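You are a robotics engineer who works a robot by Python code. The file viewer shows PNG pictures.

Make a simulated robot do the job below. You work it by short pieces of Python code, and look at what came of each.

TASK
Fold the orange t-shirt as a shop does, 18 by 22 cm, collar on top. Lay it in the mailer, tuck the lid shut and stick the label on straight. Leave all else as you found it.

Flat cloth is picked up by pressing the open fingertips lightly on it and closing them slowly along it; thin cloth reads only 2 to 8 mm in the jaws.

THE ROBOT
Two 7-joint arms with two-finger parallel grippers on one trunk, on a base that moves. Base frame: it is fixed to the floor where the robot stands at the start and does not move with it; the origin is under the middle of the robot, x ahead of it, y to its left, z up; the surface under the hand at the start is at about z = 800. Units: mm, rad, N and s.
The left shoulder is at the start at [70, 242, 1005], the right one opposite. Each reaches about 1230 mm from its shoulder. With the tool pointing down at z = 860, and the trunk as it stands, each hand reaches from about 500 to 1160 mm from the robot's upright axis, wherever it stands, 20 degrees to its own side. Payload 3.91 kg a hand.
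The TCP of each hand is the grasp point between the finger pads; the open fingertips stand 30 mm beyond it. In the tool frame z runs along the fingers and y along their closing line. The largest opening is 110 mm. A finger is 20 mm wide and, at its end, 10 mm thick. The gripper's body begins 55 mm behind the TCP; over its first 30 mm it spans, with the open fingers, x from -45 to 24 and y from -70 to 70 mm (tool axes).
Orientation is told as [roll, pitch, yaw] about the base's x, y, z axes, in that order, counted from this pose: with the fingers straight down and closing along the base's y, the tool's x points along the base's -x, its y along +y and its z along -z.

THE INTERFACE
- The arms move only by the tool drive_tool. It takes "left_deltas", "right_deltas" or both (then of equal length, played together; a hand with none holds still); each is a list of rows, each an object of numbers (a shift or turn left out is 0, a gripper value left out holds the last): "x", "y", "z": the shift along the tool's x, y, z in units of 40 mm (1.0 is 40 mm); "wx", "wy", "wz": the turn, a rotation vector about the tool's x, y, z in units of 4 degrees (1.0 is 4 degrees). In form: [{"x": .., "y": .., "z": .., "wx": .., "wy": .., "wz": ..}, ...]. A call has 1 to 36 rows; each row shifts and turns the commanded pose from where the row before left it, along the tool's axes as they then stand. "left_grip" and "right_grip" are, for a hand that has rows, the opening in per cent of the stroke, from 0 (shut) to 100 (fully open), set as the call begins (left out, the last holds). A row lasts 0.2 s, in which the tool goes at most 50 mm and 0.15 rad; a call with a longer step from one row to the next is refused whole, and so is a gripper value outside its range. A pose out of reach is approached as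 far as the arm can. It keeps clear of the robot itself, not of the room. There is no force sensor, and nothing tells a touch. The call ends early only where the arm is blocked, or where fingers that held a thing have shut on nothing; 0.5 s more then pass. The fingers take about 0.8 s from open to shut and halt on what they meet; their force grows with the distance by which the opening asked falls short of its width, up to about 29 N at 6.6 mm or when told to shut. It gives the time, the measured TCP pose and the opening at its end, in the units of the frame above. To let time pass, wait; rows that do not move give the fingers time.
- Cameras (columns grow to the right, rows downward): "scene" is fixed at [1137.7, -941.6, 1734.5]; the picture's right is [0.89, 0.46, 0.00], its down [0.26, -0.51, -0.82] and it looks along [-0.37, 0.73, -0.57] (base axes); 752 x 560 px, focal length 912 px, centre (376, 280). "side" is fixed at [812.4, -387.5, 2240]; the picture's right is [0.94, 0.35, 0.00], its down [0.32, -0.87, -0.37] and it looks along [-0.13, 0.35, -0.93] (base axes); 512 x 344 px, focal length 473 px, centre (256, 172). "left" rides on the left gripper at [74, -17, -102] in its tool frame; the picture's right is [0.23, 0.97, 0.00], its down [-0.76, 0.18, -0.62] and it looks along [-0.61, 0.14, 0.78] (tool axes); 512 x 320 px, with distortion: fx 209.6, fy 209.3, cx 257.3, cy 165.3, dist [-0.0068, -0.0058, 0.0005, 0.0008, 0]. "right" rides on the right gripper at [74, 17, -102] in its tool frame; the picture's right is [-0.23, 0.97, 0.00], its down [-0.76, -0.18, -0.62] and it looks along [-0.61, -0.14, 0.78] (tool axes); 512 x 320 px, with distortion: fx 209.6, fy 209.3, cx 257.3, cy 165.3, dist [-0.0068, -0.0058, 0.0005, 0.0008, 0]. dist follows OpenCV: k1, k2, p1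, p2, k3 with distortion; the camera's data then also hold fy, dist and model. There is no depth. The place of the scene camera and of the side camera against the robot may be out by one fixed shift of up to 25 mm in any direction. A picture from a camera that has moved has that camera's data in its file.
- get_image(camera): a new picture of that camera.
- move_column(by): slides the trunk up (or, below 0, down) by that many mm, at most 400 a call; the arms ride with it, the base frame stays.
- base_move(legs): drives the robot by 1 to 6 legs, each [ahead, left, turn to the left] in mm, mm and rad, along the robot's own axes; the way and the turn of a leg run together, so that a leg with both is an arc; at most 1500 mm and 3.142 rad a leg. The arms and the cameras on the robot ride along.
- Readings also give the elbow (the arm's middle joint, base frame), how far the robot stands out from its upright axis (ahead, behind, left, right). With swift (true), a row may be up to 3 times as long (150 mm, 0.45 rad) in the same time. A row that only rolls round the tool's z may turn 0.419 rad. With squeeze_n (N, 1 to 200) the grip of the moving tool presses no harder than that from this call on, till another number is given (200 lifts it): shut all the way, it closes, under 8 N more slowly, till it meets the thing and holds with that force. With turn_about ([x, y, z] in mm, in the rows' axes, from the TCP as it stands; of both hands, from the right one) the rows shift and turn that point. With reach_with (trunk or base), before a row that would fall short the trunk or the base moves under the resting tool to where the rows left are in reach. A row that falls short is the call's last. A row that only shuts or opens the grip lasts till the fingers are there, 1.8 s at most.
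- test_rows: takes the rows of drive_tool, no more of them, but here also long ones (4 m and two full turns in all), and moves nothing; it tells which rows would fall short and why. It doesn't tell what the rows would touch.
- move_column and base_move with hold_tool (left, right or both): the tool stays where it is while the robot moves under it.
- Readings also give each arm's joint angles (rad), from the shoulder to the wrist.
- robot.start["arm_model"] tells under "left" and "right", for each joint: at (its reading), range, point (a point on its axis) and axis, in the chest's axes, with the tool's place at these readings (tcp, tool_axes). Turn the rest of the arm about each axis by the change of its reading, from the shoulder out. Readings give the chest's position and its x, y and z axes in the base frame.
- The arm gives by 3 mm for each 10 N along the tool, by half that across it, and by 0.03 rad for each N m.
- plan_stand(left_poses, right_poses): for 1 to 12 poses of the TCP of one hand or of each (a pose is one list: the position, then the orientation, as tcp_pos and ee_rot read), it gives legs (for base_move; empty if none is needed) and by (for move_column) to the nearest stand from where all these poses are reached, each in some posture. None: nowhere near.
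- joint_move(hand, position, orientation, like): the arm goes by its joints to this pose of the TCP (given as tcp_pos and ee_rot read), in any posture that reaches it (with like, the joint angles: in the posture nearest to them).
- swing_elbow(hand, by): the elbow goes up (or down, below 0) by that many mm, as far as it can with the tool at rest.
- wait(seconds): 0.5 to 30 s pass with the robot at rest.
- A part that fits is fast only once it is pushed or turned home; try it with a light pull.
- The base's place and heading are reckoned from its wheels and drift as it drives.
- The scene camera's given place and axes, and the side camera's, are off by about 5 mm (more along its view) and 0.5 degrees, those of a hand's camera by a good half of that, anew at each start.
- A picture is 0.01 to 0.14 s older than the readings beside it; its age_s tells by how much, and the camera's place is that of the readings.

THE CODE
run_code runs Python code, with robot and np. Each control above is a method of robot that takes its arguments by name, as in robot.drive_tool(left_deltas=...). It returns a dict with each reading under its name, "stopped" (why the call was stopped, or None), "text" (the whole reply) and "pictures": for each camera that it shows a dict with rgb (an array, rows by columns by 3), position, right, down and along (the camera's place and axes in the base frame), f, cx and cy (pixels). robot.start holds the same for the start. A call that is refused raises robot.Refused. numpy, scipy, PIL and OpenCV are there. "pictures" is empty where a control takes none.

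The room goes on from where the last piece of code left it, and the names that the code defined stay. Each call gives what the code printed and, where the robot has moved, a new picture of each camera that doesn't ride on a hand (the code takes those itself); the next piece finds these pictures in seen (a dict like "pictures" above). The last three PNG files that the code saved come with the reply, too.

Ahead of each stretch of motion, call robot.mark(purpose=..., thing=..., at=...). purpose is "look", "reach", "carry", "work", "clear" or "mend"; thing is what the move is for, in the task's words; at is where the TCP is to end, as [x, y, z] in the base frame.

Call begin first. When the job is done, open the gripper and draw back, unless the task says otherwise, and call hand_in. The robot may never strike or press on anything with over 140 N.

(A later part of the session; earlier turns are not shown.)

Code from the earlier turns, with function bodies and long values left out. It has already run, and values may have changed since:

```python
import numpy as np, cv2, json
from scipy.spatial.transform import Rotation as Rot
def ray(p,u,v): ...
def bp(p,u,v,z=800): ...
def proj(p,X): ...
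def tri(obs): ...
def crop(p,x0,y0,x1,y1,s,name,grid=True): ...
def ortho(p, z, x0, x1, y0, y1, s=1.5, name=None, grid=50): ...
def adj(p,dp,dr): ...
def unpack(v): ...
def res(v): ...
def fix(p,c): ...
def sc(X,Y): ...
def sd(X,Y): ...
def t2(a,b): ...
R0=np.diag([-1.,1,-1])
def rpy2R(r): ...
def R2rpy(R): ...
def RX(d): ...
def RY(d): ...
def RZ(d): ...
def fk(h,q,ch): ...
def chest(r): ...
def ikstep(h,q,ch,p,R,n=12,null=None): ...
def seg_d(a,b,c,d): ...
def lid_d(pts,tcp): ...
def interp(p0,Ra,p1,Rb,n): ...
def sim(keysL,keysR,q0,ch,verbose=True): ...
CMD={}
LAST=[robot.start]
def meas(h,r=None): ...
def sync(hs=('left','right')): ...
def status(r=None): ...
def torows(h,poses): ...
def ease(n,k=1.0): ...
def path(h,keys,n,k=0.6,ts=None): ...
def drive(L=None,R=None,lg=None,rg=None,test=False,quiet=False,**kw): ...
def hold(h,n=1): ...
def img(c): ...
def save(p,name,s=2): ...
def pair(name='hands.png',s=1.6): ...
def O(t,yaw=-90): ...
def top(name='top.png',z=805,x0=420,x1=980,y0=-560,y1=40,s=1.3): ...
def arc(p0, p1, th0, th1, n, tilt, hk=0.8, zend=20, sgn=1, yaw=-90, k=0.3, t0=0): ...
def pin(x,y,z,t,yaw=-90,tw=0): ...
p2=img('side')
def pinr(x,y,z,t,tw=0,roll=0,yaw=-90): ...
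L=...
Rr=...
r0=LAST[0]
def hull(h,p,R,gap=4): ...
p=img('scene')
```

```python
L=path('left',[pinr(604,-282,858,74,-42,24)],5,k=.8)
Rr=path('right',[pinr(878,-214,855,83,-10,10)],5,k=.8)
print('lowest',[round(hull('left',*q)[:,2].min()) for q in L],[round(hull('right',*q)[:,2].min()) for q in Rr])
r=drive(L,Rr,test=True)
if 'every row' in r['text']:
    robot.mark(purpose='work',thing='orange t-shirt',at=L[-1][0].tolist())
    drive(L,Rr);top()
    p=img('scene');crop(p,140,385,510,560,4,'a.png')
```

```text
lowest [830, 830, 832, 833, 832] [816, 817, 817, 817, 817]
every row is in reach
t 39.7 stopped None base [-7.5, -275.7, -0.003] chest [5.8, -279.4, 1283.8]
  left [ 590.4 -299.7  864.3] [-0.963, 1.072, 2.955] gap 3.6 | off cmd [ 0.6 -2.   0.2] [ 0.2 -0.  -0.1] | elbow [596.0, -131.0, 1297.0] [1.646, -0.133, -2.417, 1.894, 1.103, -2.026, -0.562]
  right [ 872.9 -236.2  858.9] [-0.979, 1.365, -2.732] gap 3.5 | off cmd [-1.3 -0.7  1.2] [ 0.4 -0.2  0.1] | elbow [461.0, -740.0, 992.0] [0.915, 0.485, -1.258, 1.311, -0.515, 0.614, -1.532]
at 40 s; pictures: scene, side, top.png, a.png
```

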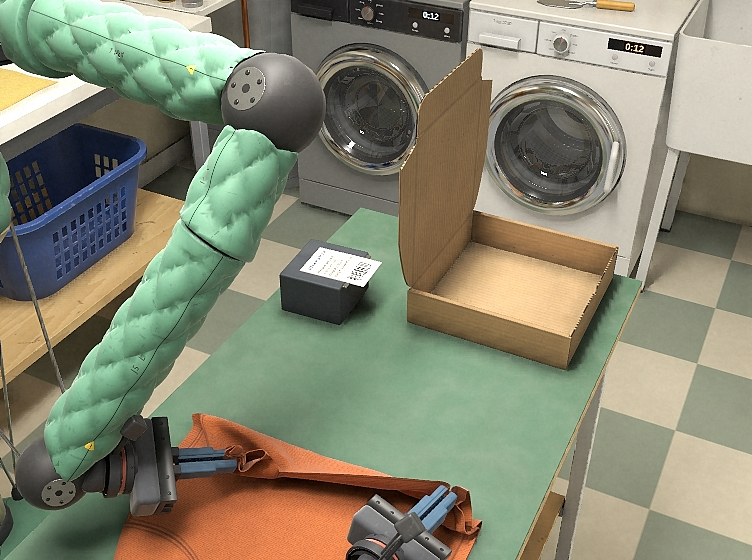

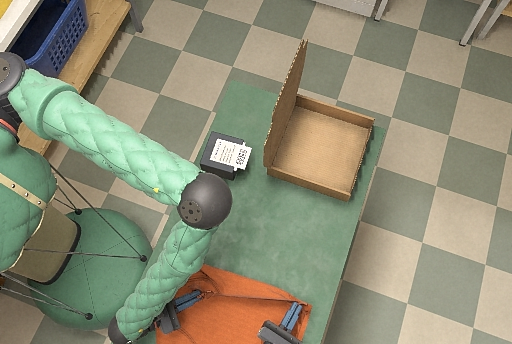

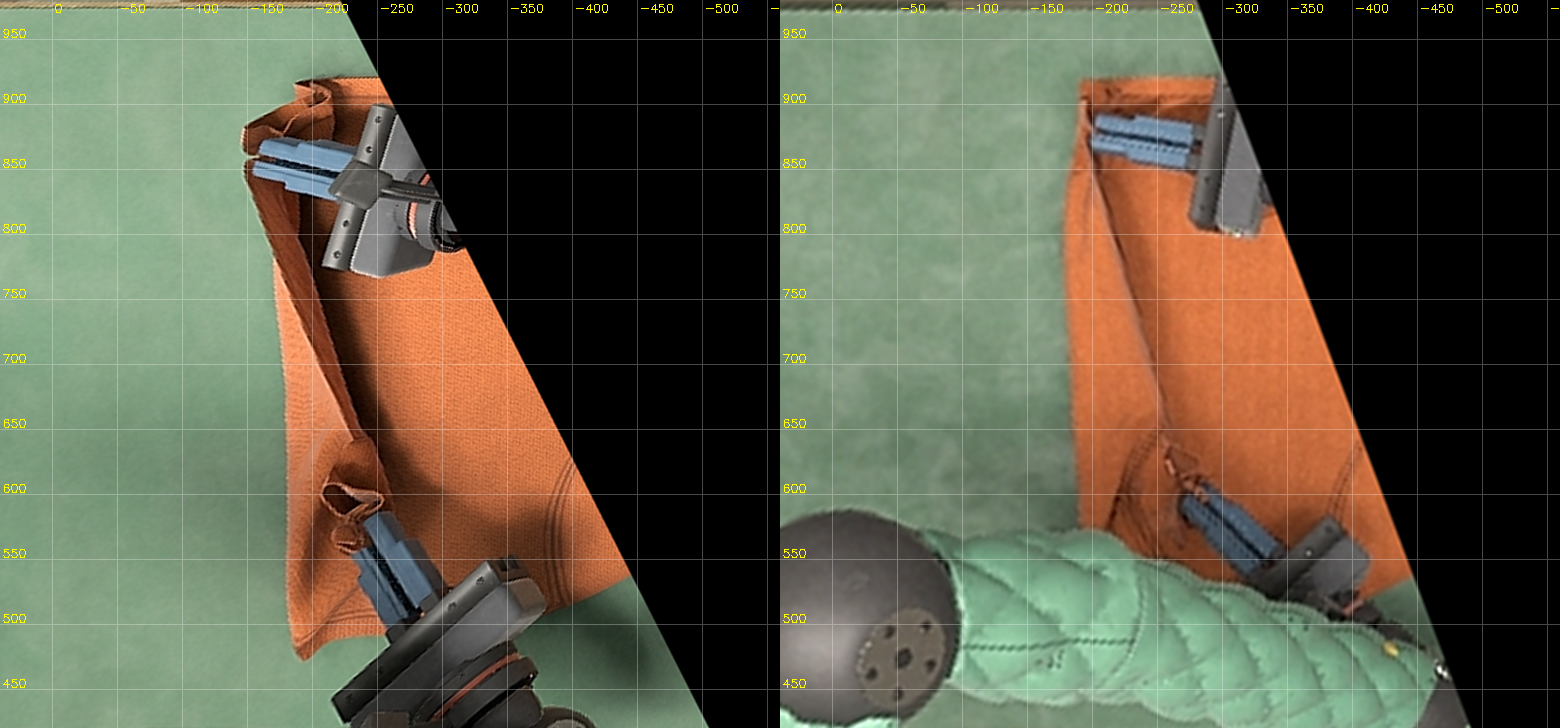

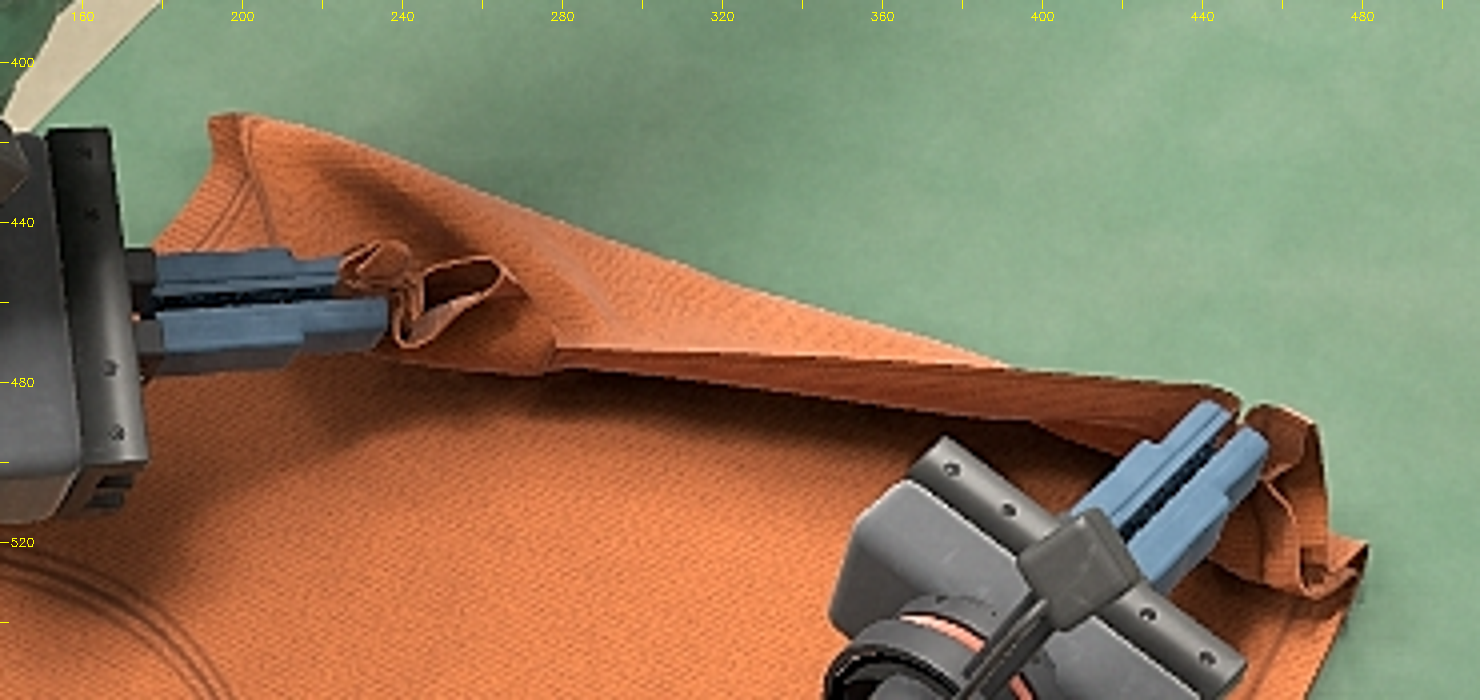

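```python
robot.mark(purpose='clear',thing='orange t-shirt',at=[570,-350,900])
L=path('left',[pinr(582,-322,866,70,-42,20),pinr(572,-350,890,58,-38,10)],7,k=.5)
r=drive(L,None,test=True)
if 'every row' in r['text']:
    drive(L,None,lg=22,squeeze_n=200);top();a,b=pair()
    p=img('scene');crop(p,140,385,510,560,4,'a.png')
```

```text
every row is in reach
t 41.5 stopped None base [-7.5, -275.7, -0.003] chest [5.3, -279.8, 1285.6]
  left [ 560.1 -367.2  901.2] [-0.272, 0.99, -2.553] gap 21.6 | off cmd [-0.4 -2.5 -0.5] [ 0.1 -0.1  0.2] | elbow [594.0, -136.0, 1330.0] [1.695, -0.133, -2.246, 1.911, 1.279, -1.883, -0.316]
  right [ 872.5 -236.2  858.9] [-0.977, 1.365, -2.733] gap 3.5 | off cmd [-1.7 -0.7  1.2] [ 0.4 -0.3 -0. ] | elbow [460.0, -740.0, 993.0] [0.913, 0.483, -1.258, 1.307, -0.515, 0.614, -1.536]
at 42 s; pictures: scene, side, top.png, hands.png, a.png
```

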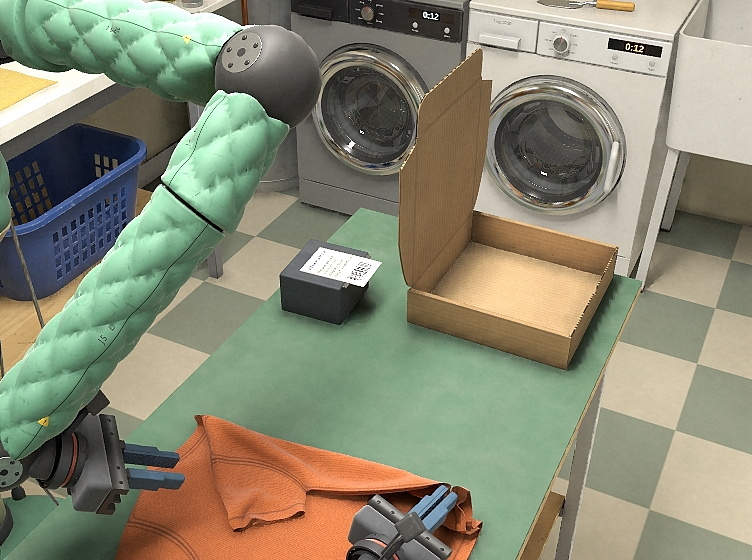

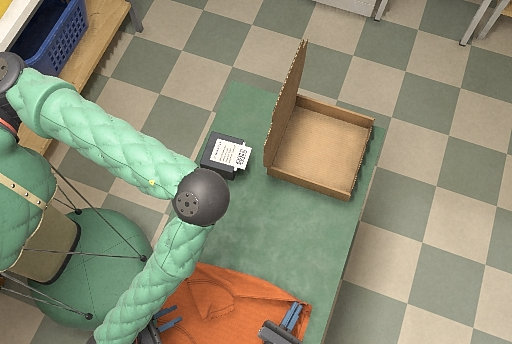

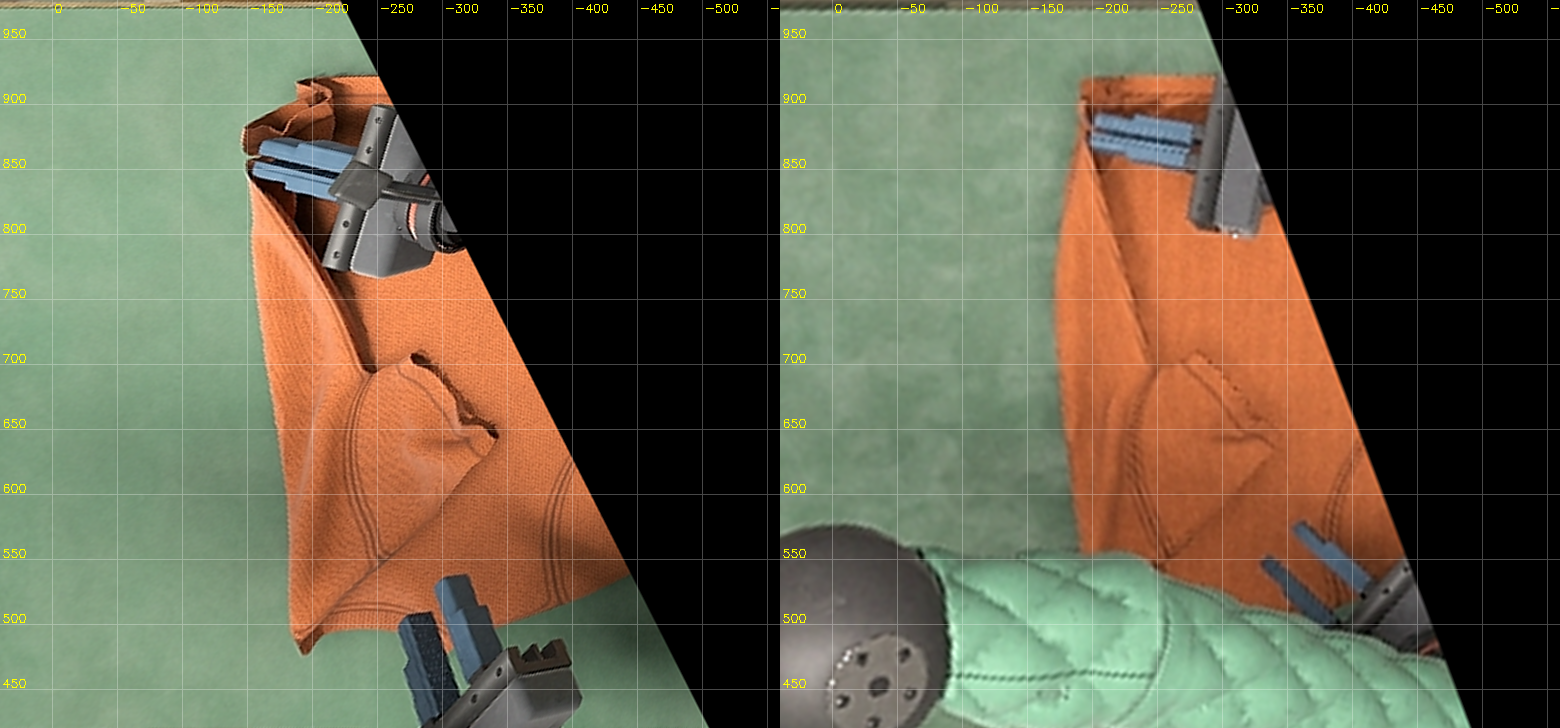

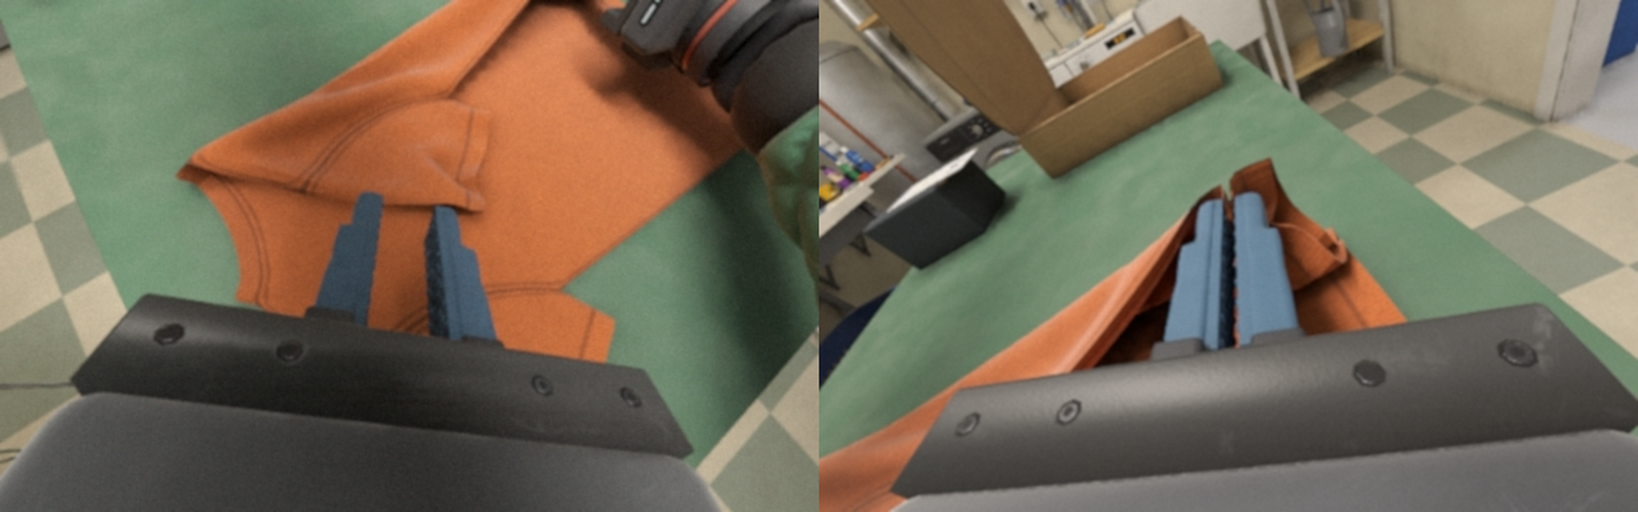

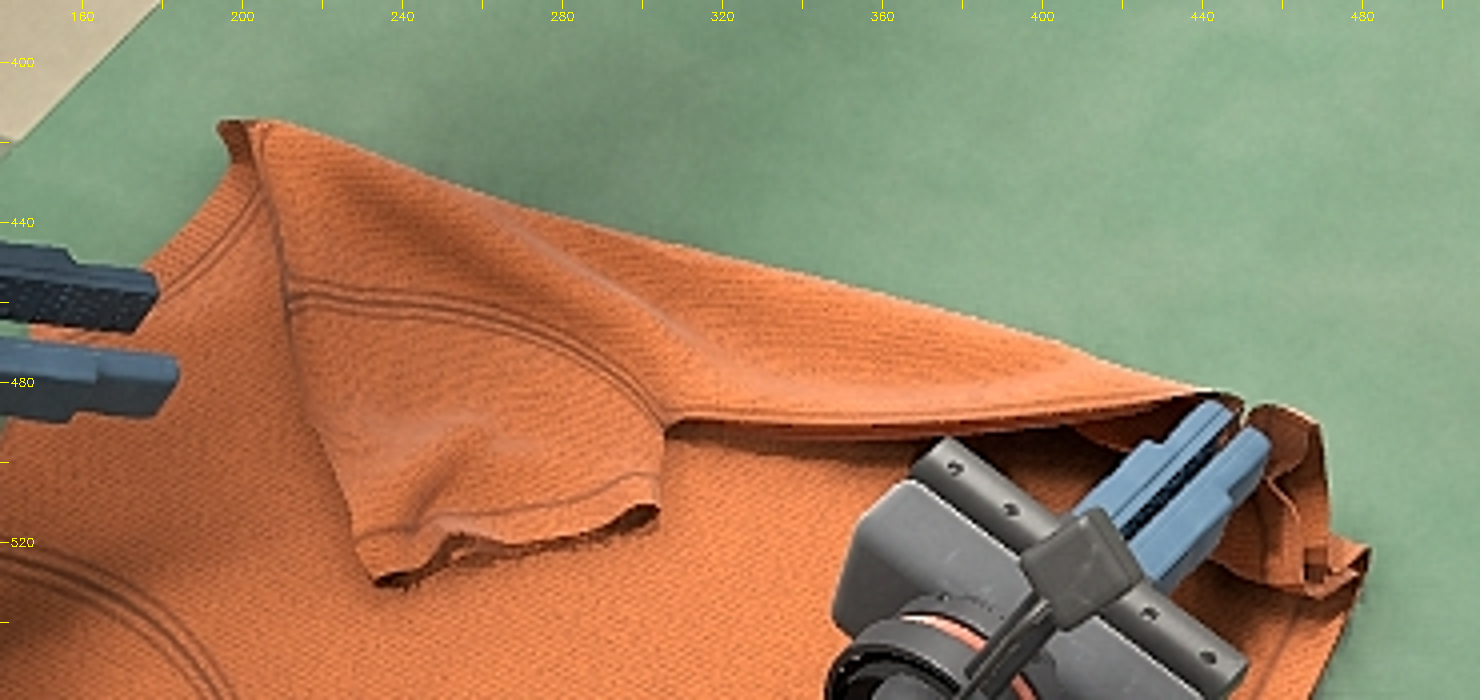

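```python
robot.mark(purpose='clear',thing='orange t-shirt',at=[880,-310,900])
Rr=path('right',[pinr(880,-255,860,78,-8,8),pinr(882,-295,890,58,0,0)],7,k=.5)
r=drive(None,Rr,test=True)
if 'every row' in r['text']:
    drive(None,Rr,rg=24,squeeze_n=200);top();a,b=pair()
    p=img('scene');crop(p,140,385,510,560,4,'a.png')
```

```text
every row is in reach
t 43.6 stopped None base [-7.6, -275.7, -0.003] chest [6.3, -279.6, 1283.2]
  left [ 561.  -366.3  902. ] [-0.272, 0.988, -2.553] gap 21.6 | off cmd [ 0.5 -1.6  0.3] [0.  0.  0.2] | elbow [594.0, -134.0, 1330.0] [1.7, -0.129, -2.243, 1.916, 1.281, -1.885, -0.318]
  right [ 880.8 -313.9  903.2] [0.0, 1.016, -1.572] gap 24.5 | off cmd [-1.2 -0.2  1.5] [ 0.2 -0.  -0.1] | elbow [505.0, -793.0, 1136.0] [1.251, 0.597, -1.574, 1.368, -0.796, 0.773, -1.326]
at 44 s; pictures: scene, side, top.png, hands.png, a.png
```

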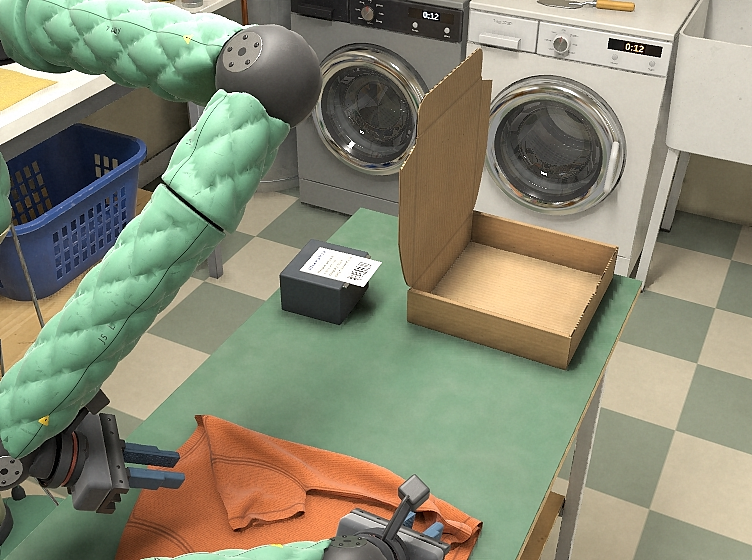

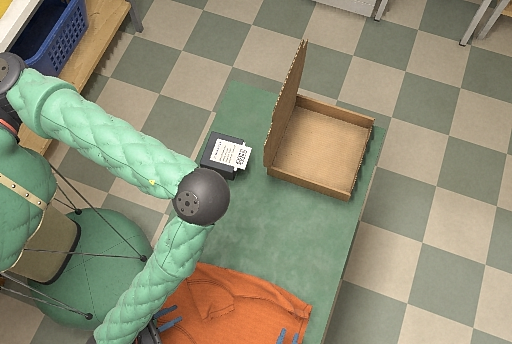

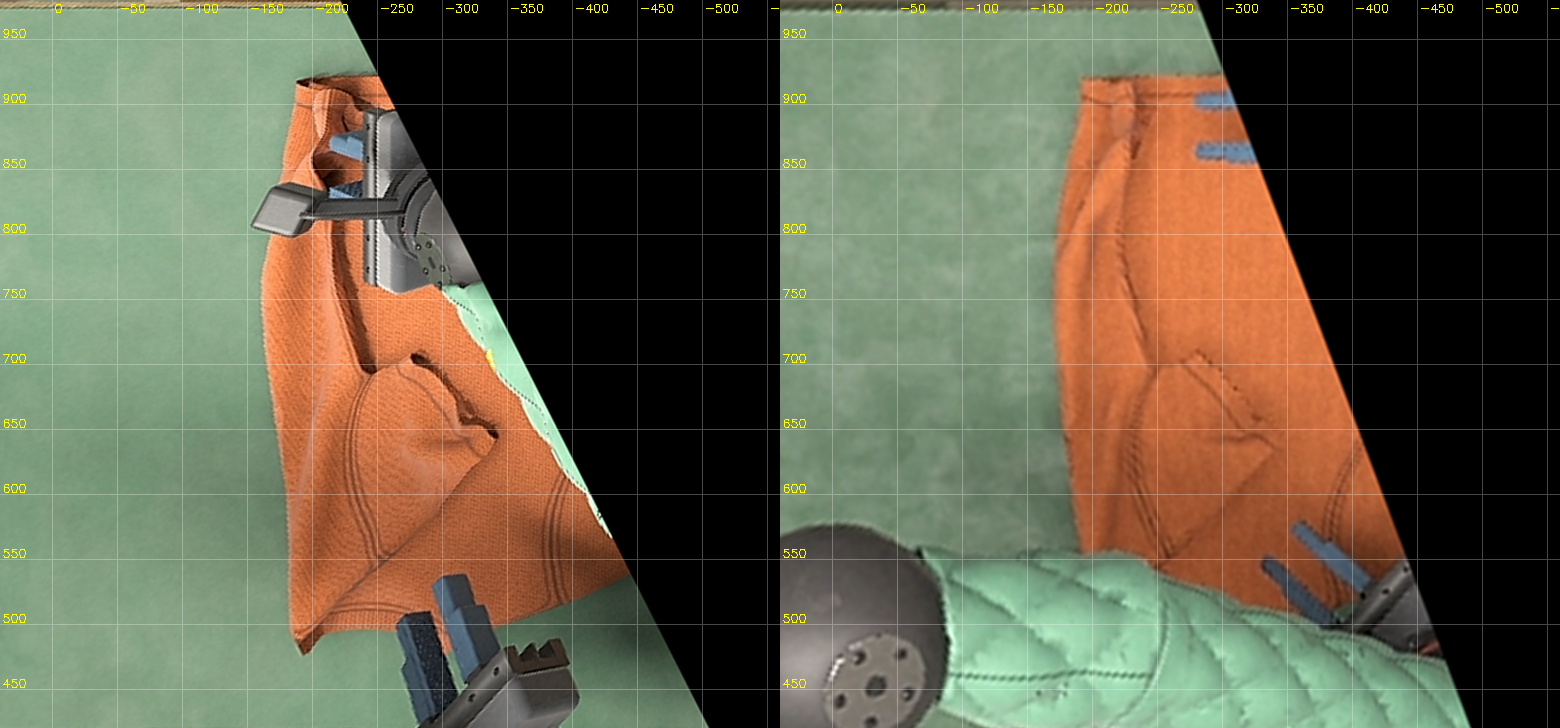

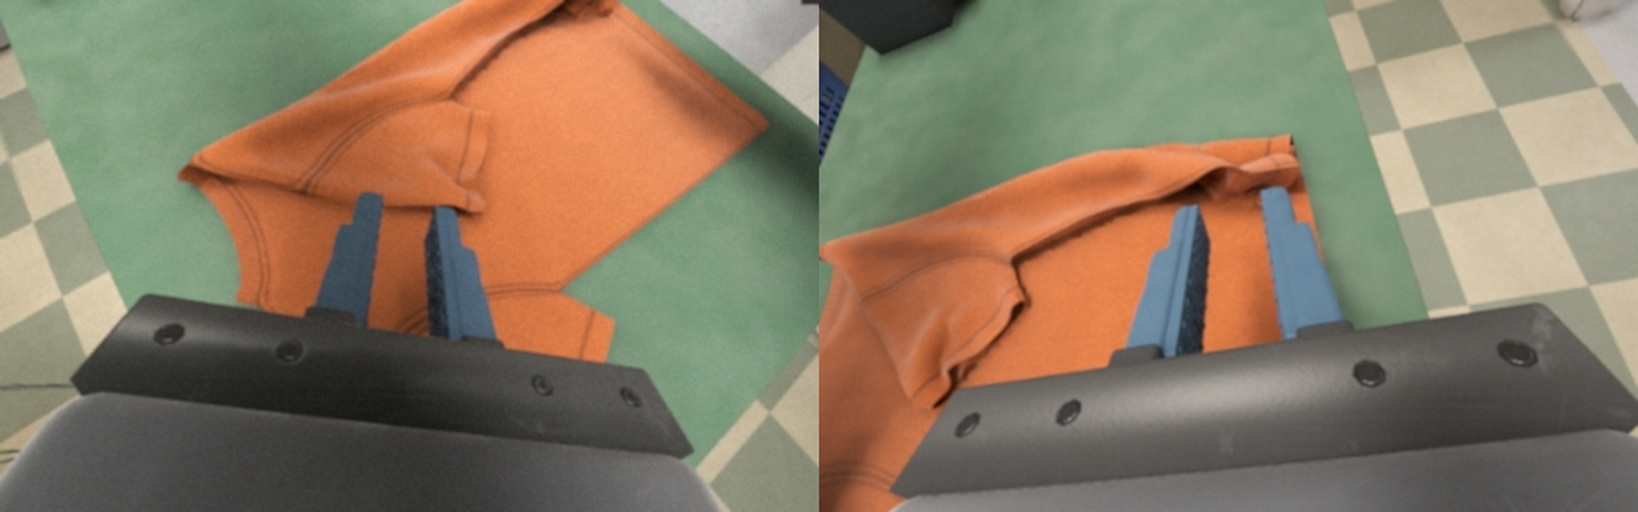

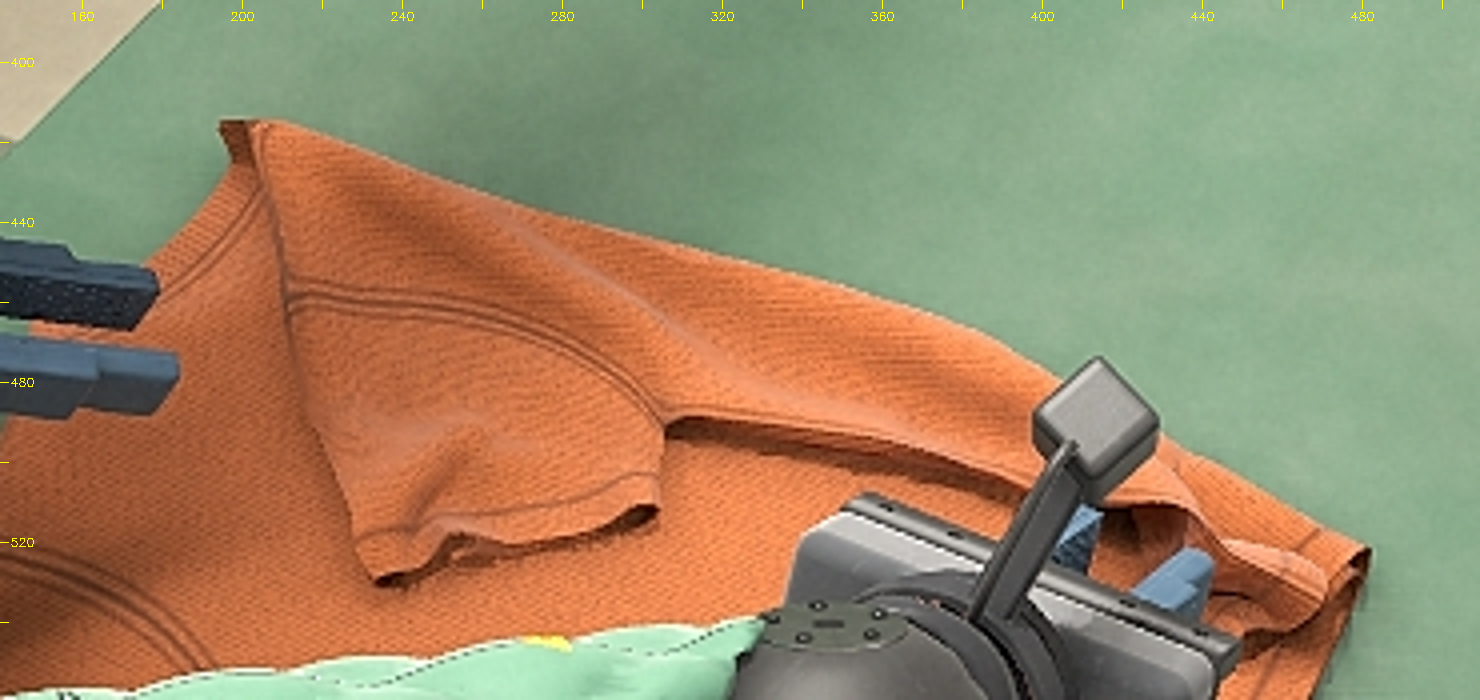

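```python
crop(b,100,60,340,200,6,'a.png')
ortho(a,805,440,960,-560,-140,2,'b.png',grid=20)
p2=img('side');crop(p2,150,240,330,344,8,'c.png')
```

```text
at 44 s; pictures: a.png, b.png, c.png
```

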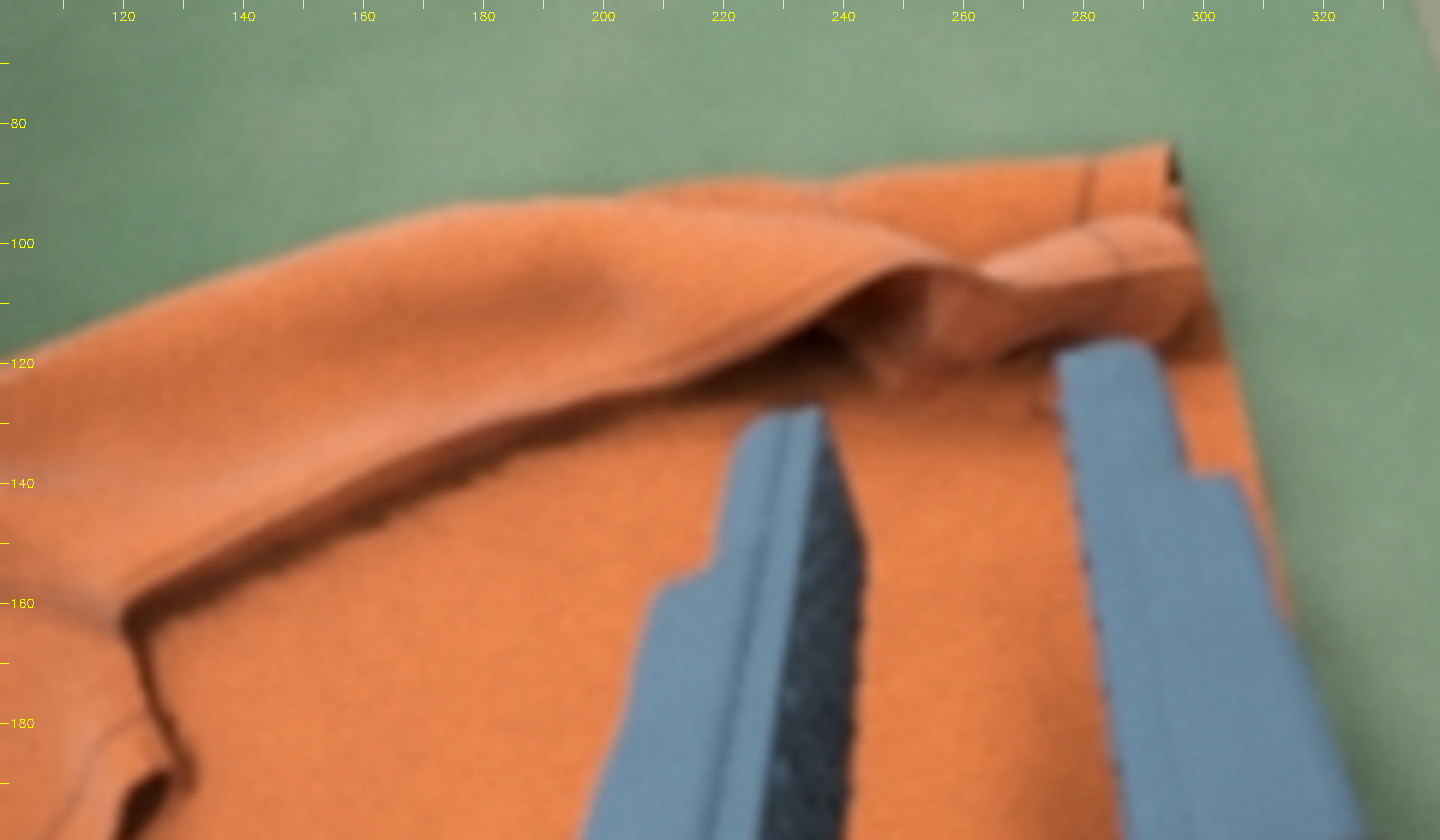

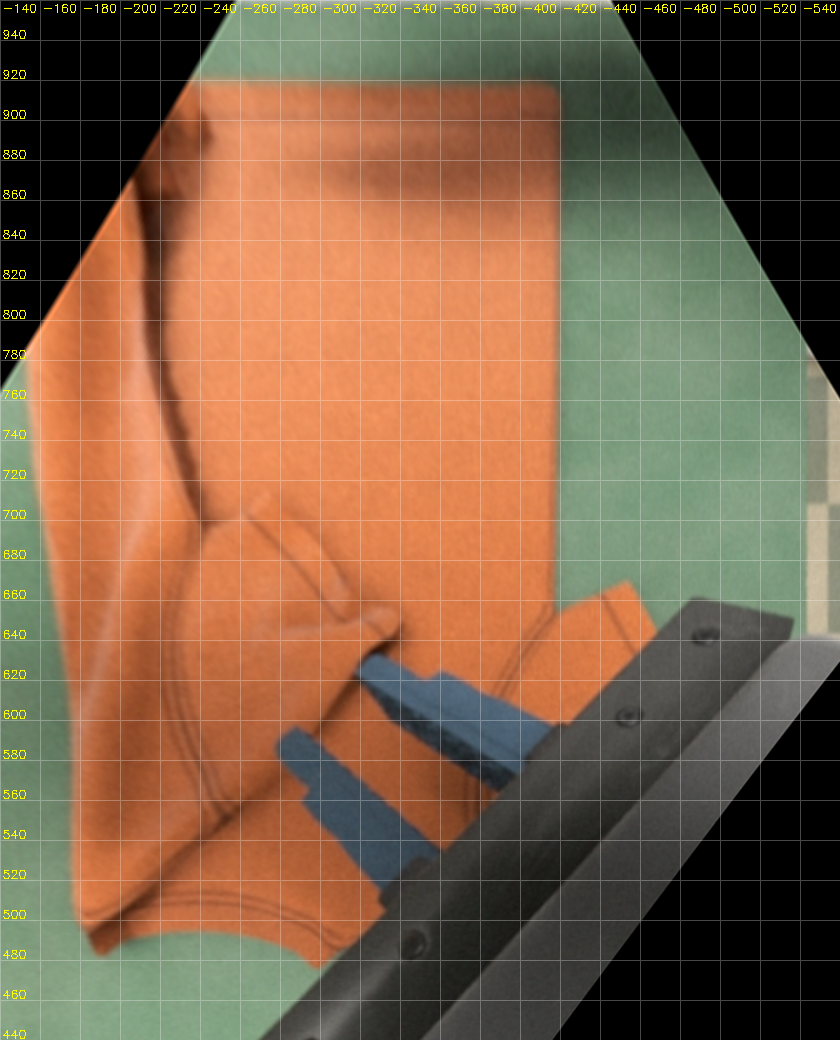

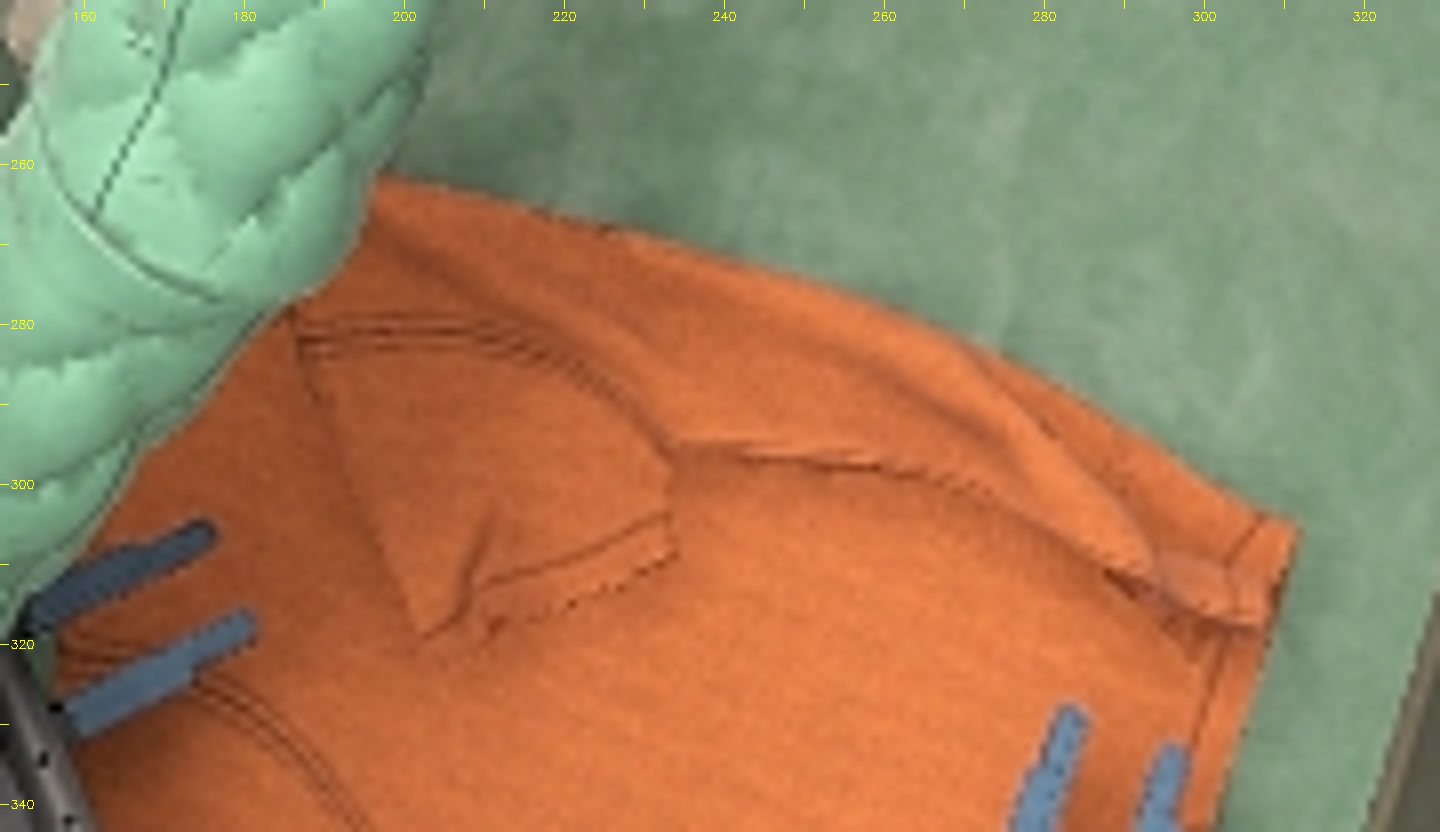

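```python
def tipp(x,y,z,R,d=30): return (np.array([x,y,z],float)-d*R[:,2],R)
Rr=path('right',[tipp(884,-225,862,O(45)),tipp(884,-198,840,O(40)),tipp(884,-201,824,O(40)),tipp(884,-228,820,O(40)),tipp(885,-256,819,O(40)),tipp(886,-280,840,O(38))],15,k=.3,ts=[3,4.5,6,8.5,11,13])
robot.mark(purpose='work',thing='orange t-shirt',at=Rr[-3][0].tolist())
r=drive(None,Rr,test=True)
if 'every row' in r['text']:
    drive(None,Rr);top();a,b=pair()
    crop(b,100,40,380,200,5,'a.png')
```

```text
every row is in reach
t 47.0 stopped None base [-7.5, -275.7, -0.003] chest [6.3, -279.7, 1283.1]
  left [ 560.9 -366.6  901.9] [-0.272, 0.988, -2.553] gap 21.6 | off cmd [ 0.4 -1.9  0.2] [0.  0.  0.2] | elbow [594.0, -134.0, 1330.0] [1.7, -0.131, -2.243, 1.916, 1.281, -1.887, -0.318]
  right [ 885.2 -299.5  865.6] [0.003, 0.67, -1.567] gap 24.5 | off cmd [-0.8 -1.   2. ] [ 0.4 -0.1  0.1] | elbow [545.0, -749.0, 1200.0] [1.419, 0.503, -1.831, 1.349, -1.033, 0.764, -1.049]
at 47 s; pictures: scene, side, top.png, hands.png, a.png
```

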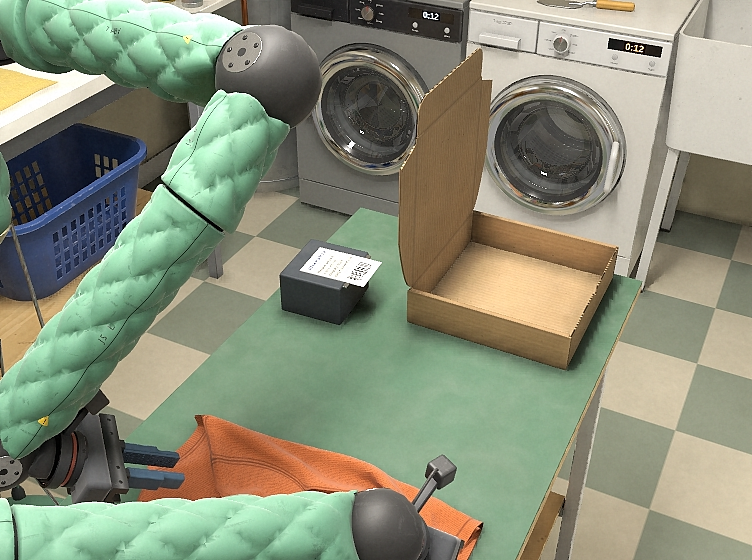

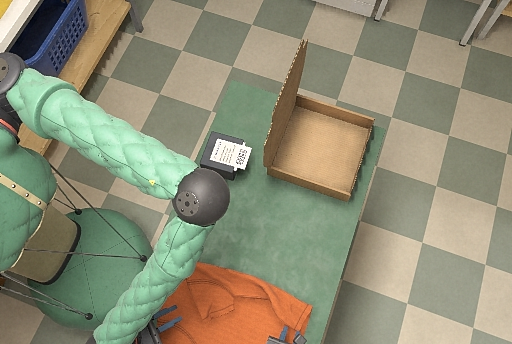

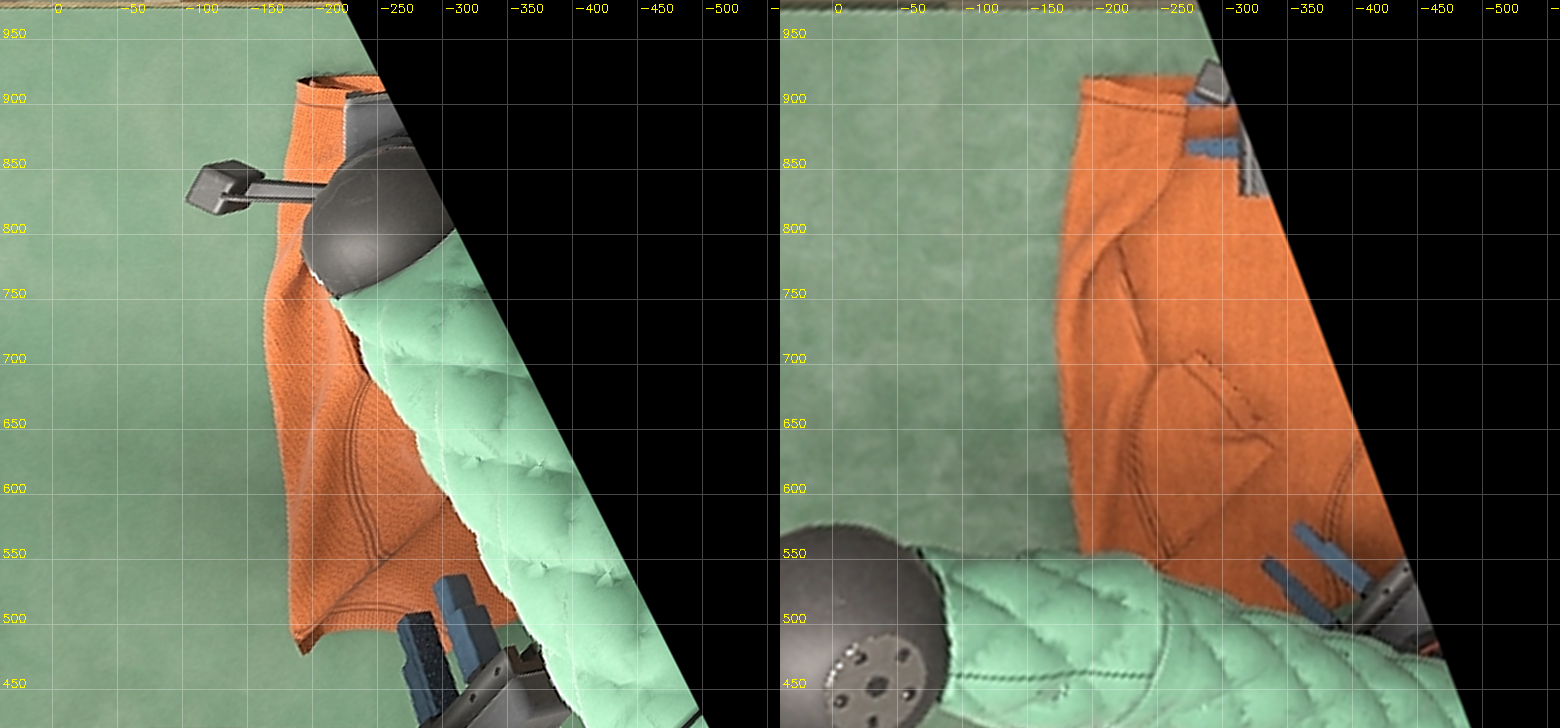

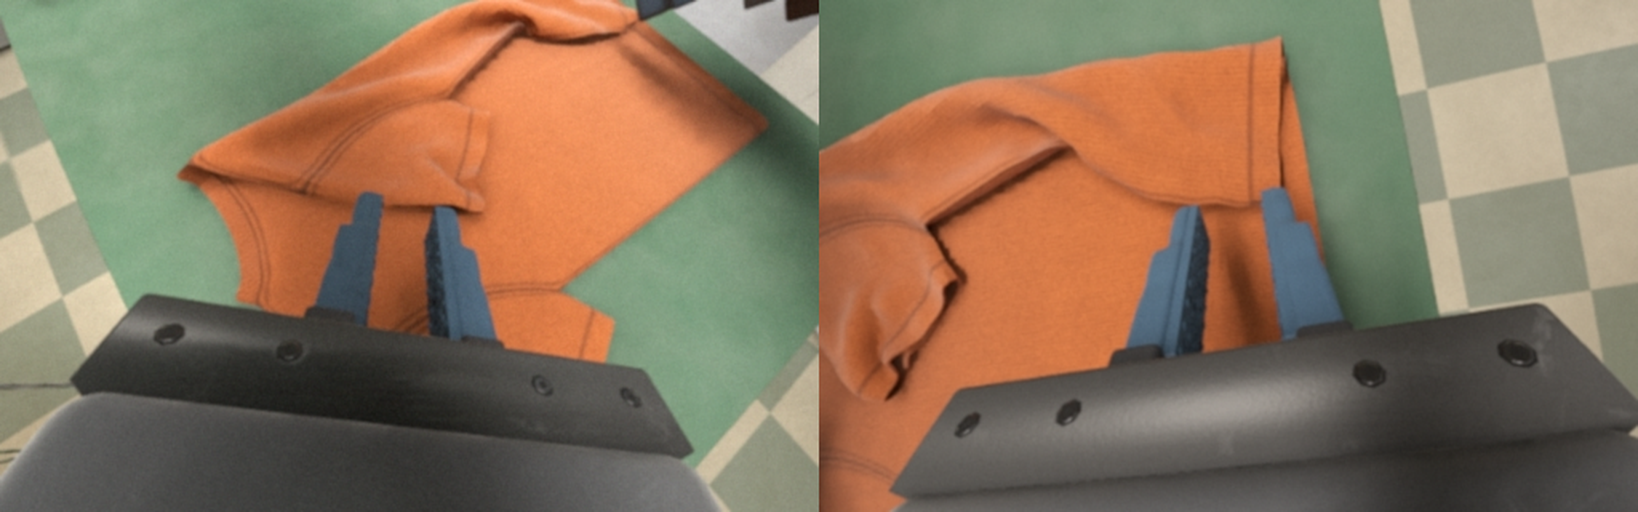

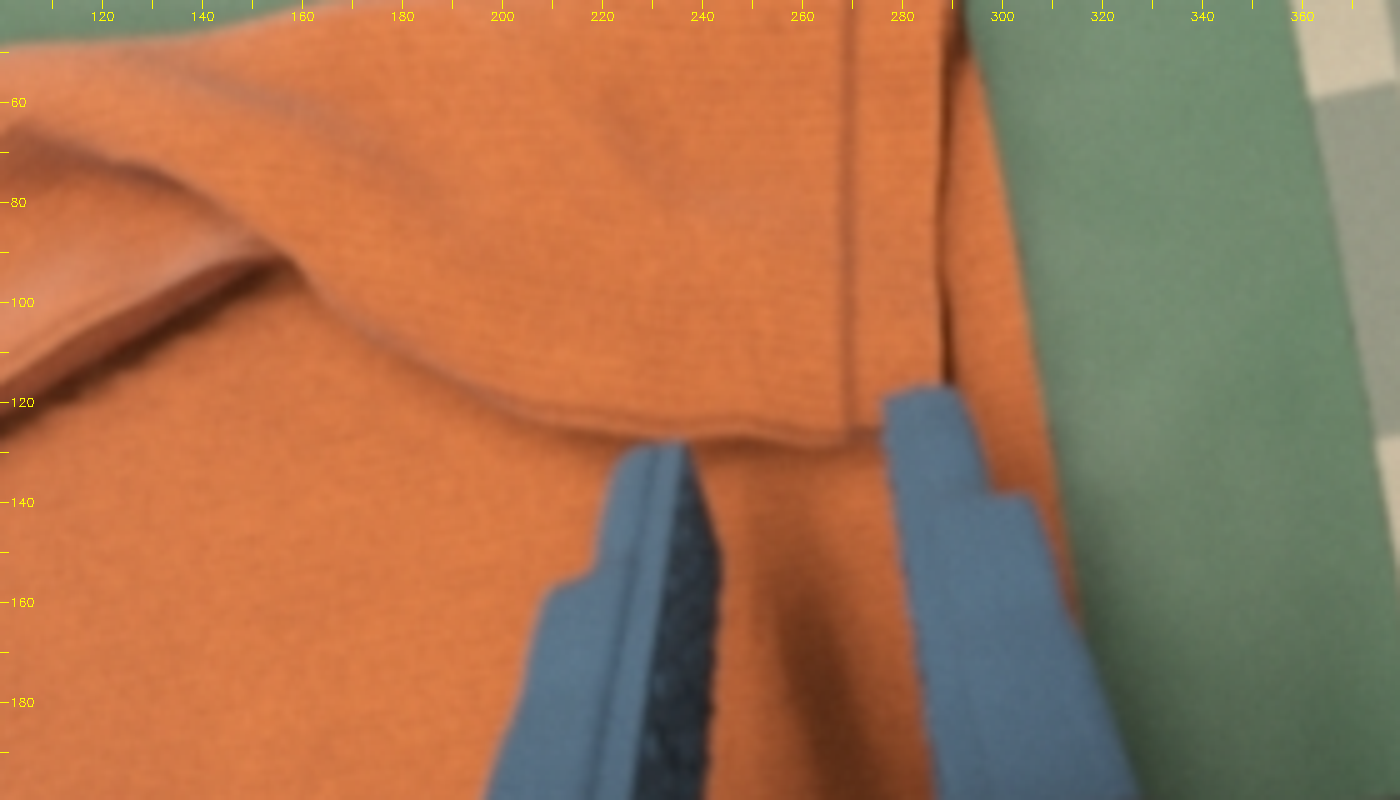

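```python
def Q(t): return RX(t)@R0
L=path('left',[([575,-440,915],RZ(-55)@RX(10)@R0),([592,-482,880],Q(0))],14,k=.6)
Rr=path('right',[([893,-365,900],RX(15)@RZ(-50)@R0),([900,-402,880],Q(0))],14,k=.6)
r0=LAST[0];_=sim(L[3::5],Rr[3::5],{h:r0[h+'_joint angles'] for h in('left','right')},chest(r0))
print('lowest',min(hull('left',*q,35)[:,2].min() for q in L),min(hull('right',*q,35)[:,2].min() for q in Rr))
r=drive(L,Rr,test=True)
if 'every row' in r['text']:
    robot.mark(purpose='reach',thing='orange t-shirt',at=[592,-482,831])
    drive(L,Rr,lg=36,rg=34);a,b=pair()
    ortho(a,804,520,800,-580,-300,3,'a.png',grid=20);ortho(b,804,820,1000,-520,-240,3,'b.png',grid=20)
```

```text
arms 240 lid 258
    left [ 564. -393.  912.] err 0 elbow [ 609.  -74. 1291.] [ 1.62 -0.01 -2.06  1.86  1.37 -1.79  0.07]
    right [ 890. -336.  889.] err 0 elbow [ 557. -747. 1232.] [ 1.49  0.49 -1.88  1.33 -1.14  0.93 -1.29]
arms 215 lid 140
    left [ 577. -446.  914.] err 0 elbow [ 602.   22. 1211.] [ 1.45  0.18 -1.8   1.88  1.27 -1.48  0.93]
    right [ 896. -384.  898.] err 0 elbow [ 564. -736. 1266.] [ 1.57  0.47 -1.96  1.33 -1.34  1.1  -1.84]
arms 192 lid 116
    left [ 592. -482.  880.] err 0 elbow [ 588.   14. 1139.] [ 1.31  0.16 -1.7   1.76  1.28 -1.45  1.63]
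    right [ 900. -402.  880.] err 0 elbow [ 570. -722. 1269.] [ 1.58  0.44 -2.01  1.32 -1.45  1.15 -2.29]
lowest 850.0 837.6852934635026
every row is in reach
Traceback (most recent call last):
  File "code28", line 10, in <module>
    drive(L,Rr,lg=36,rg=34);a,b=pair()
    ~~~~~^^^^^^^^^^^^^^^^^^
  File "code8", line 44, in drive
    r=robot.drive_tool(**a,**kw);LAST[0]=r
Refused: row 3 steps farther than a row can; nothing moved
at 47 s; pictures: scene, side
```

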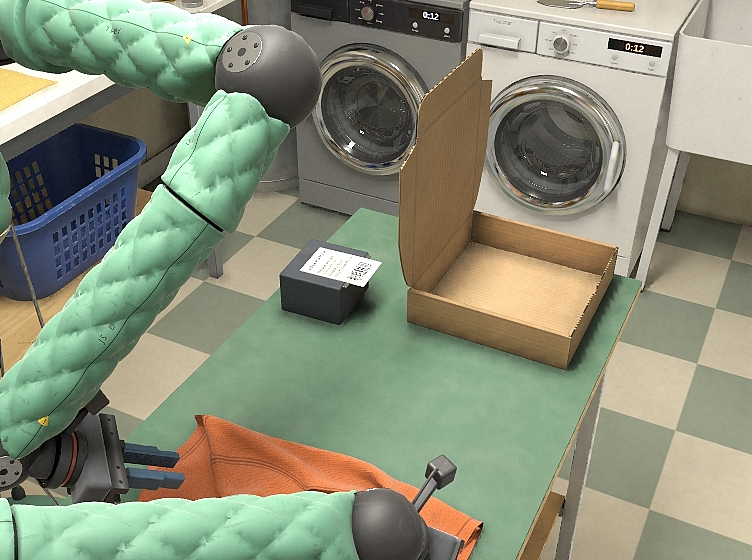

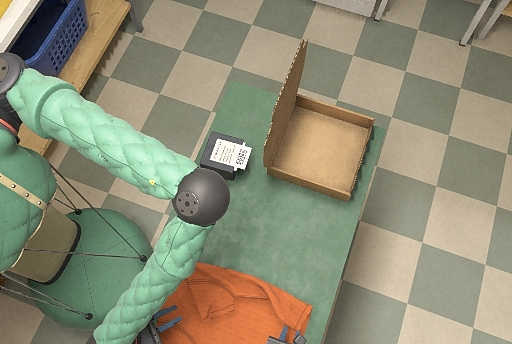

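```python
def steps(h,poses):
    p,R=CMD[h];m=0
    for p1,R1 in poses:
        m=max(m,np.linalg.norm(p1-p)/50,Rot.from_matrix(R.T@R1).magnitude()/0.15);p,R=p1,R1
    return round(m,2)
L=path('left',[([575,-440,915],RZ(-55)@RX(10)@R0),([592,-482,880],Q(0))],22,k=.4)
Rr=path('right',[([893,-365,900],RX(15)@RZ(-50)@R0),([900,-402,880],Q(0))],22,k=.4)
print(steps('left',L),steps('right',Rr))
robot.mark(purpose='reach',thing='orange t-shirt',at=[592,-482,831])
drive(L,Rr,lg=36,rg=34);a,b=pair()
ortho(a,804,520,800,-580,-300,3,'a.png',grid=20);ortho(b,804,820,1000,-520,-240,3,'b.png',grid=20)
```

```text
0.96 0.62
t 52.2 stopped None base [-7.5, -275.7, -0.003] chest [7.2, -278.3, 1284.2]
  left [ 592.4 -483.5  879.4] [0.002, -0.002, 0.003] gap 35.6 | off cmd [ 0.4 -1.5 -0.6] [ 0.1 -0.1  0.2] | elbow [589.0, 11.0, 1163.0] [1.354, 0.154, -1.744, 1.775, 1.304, -1.419, 1.669]
  right [ 899.  -402.1  881.1] [0.004, -0.002, 0.003] gap 34.5 | off cmd [-1.  -0.1  1.1] [ 0.2 -0.1  0.2] | elbow [563.0, -725.0, 1283.0] [1.599, 0.45, -2.023, 1.354, -1.452, 1.14, -2.274]
at 52 s; pictures: scene, side, hands.png, a.png, b.png
```

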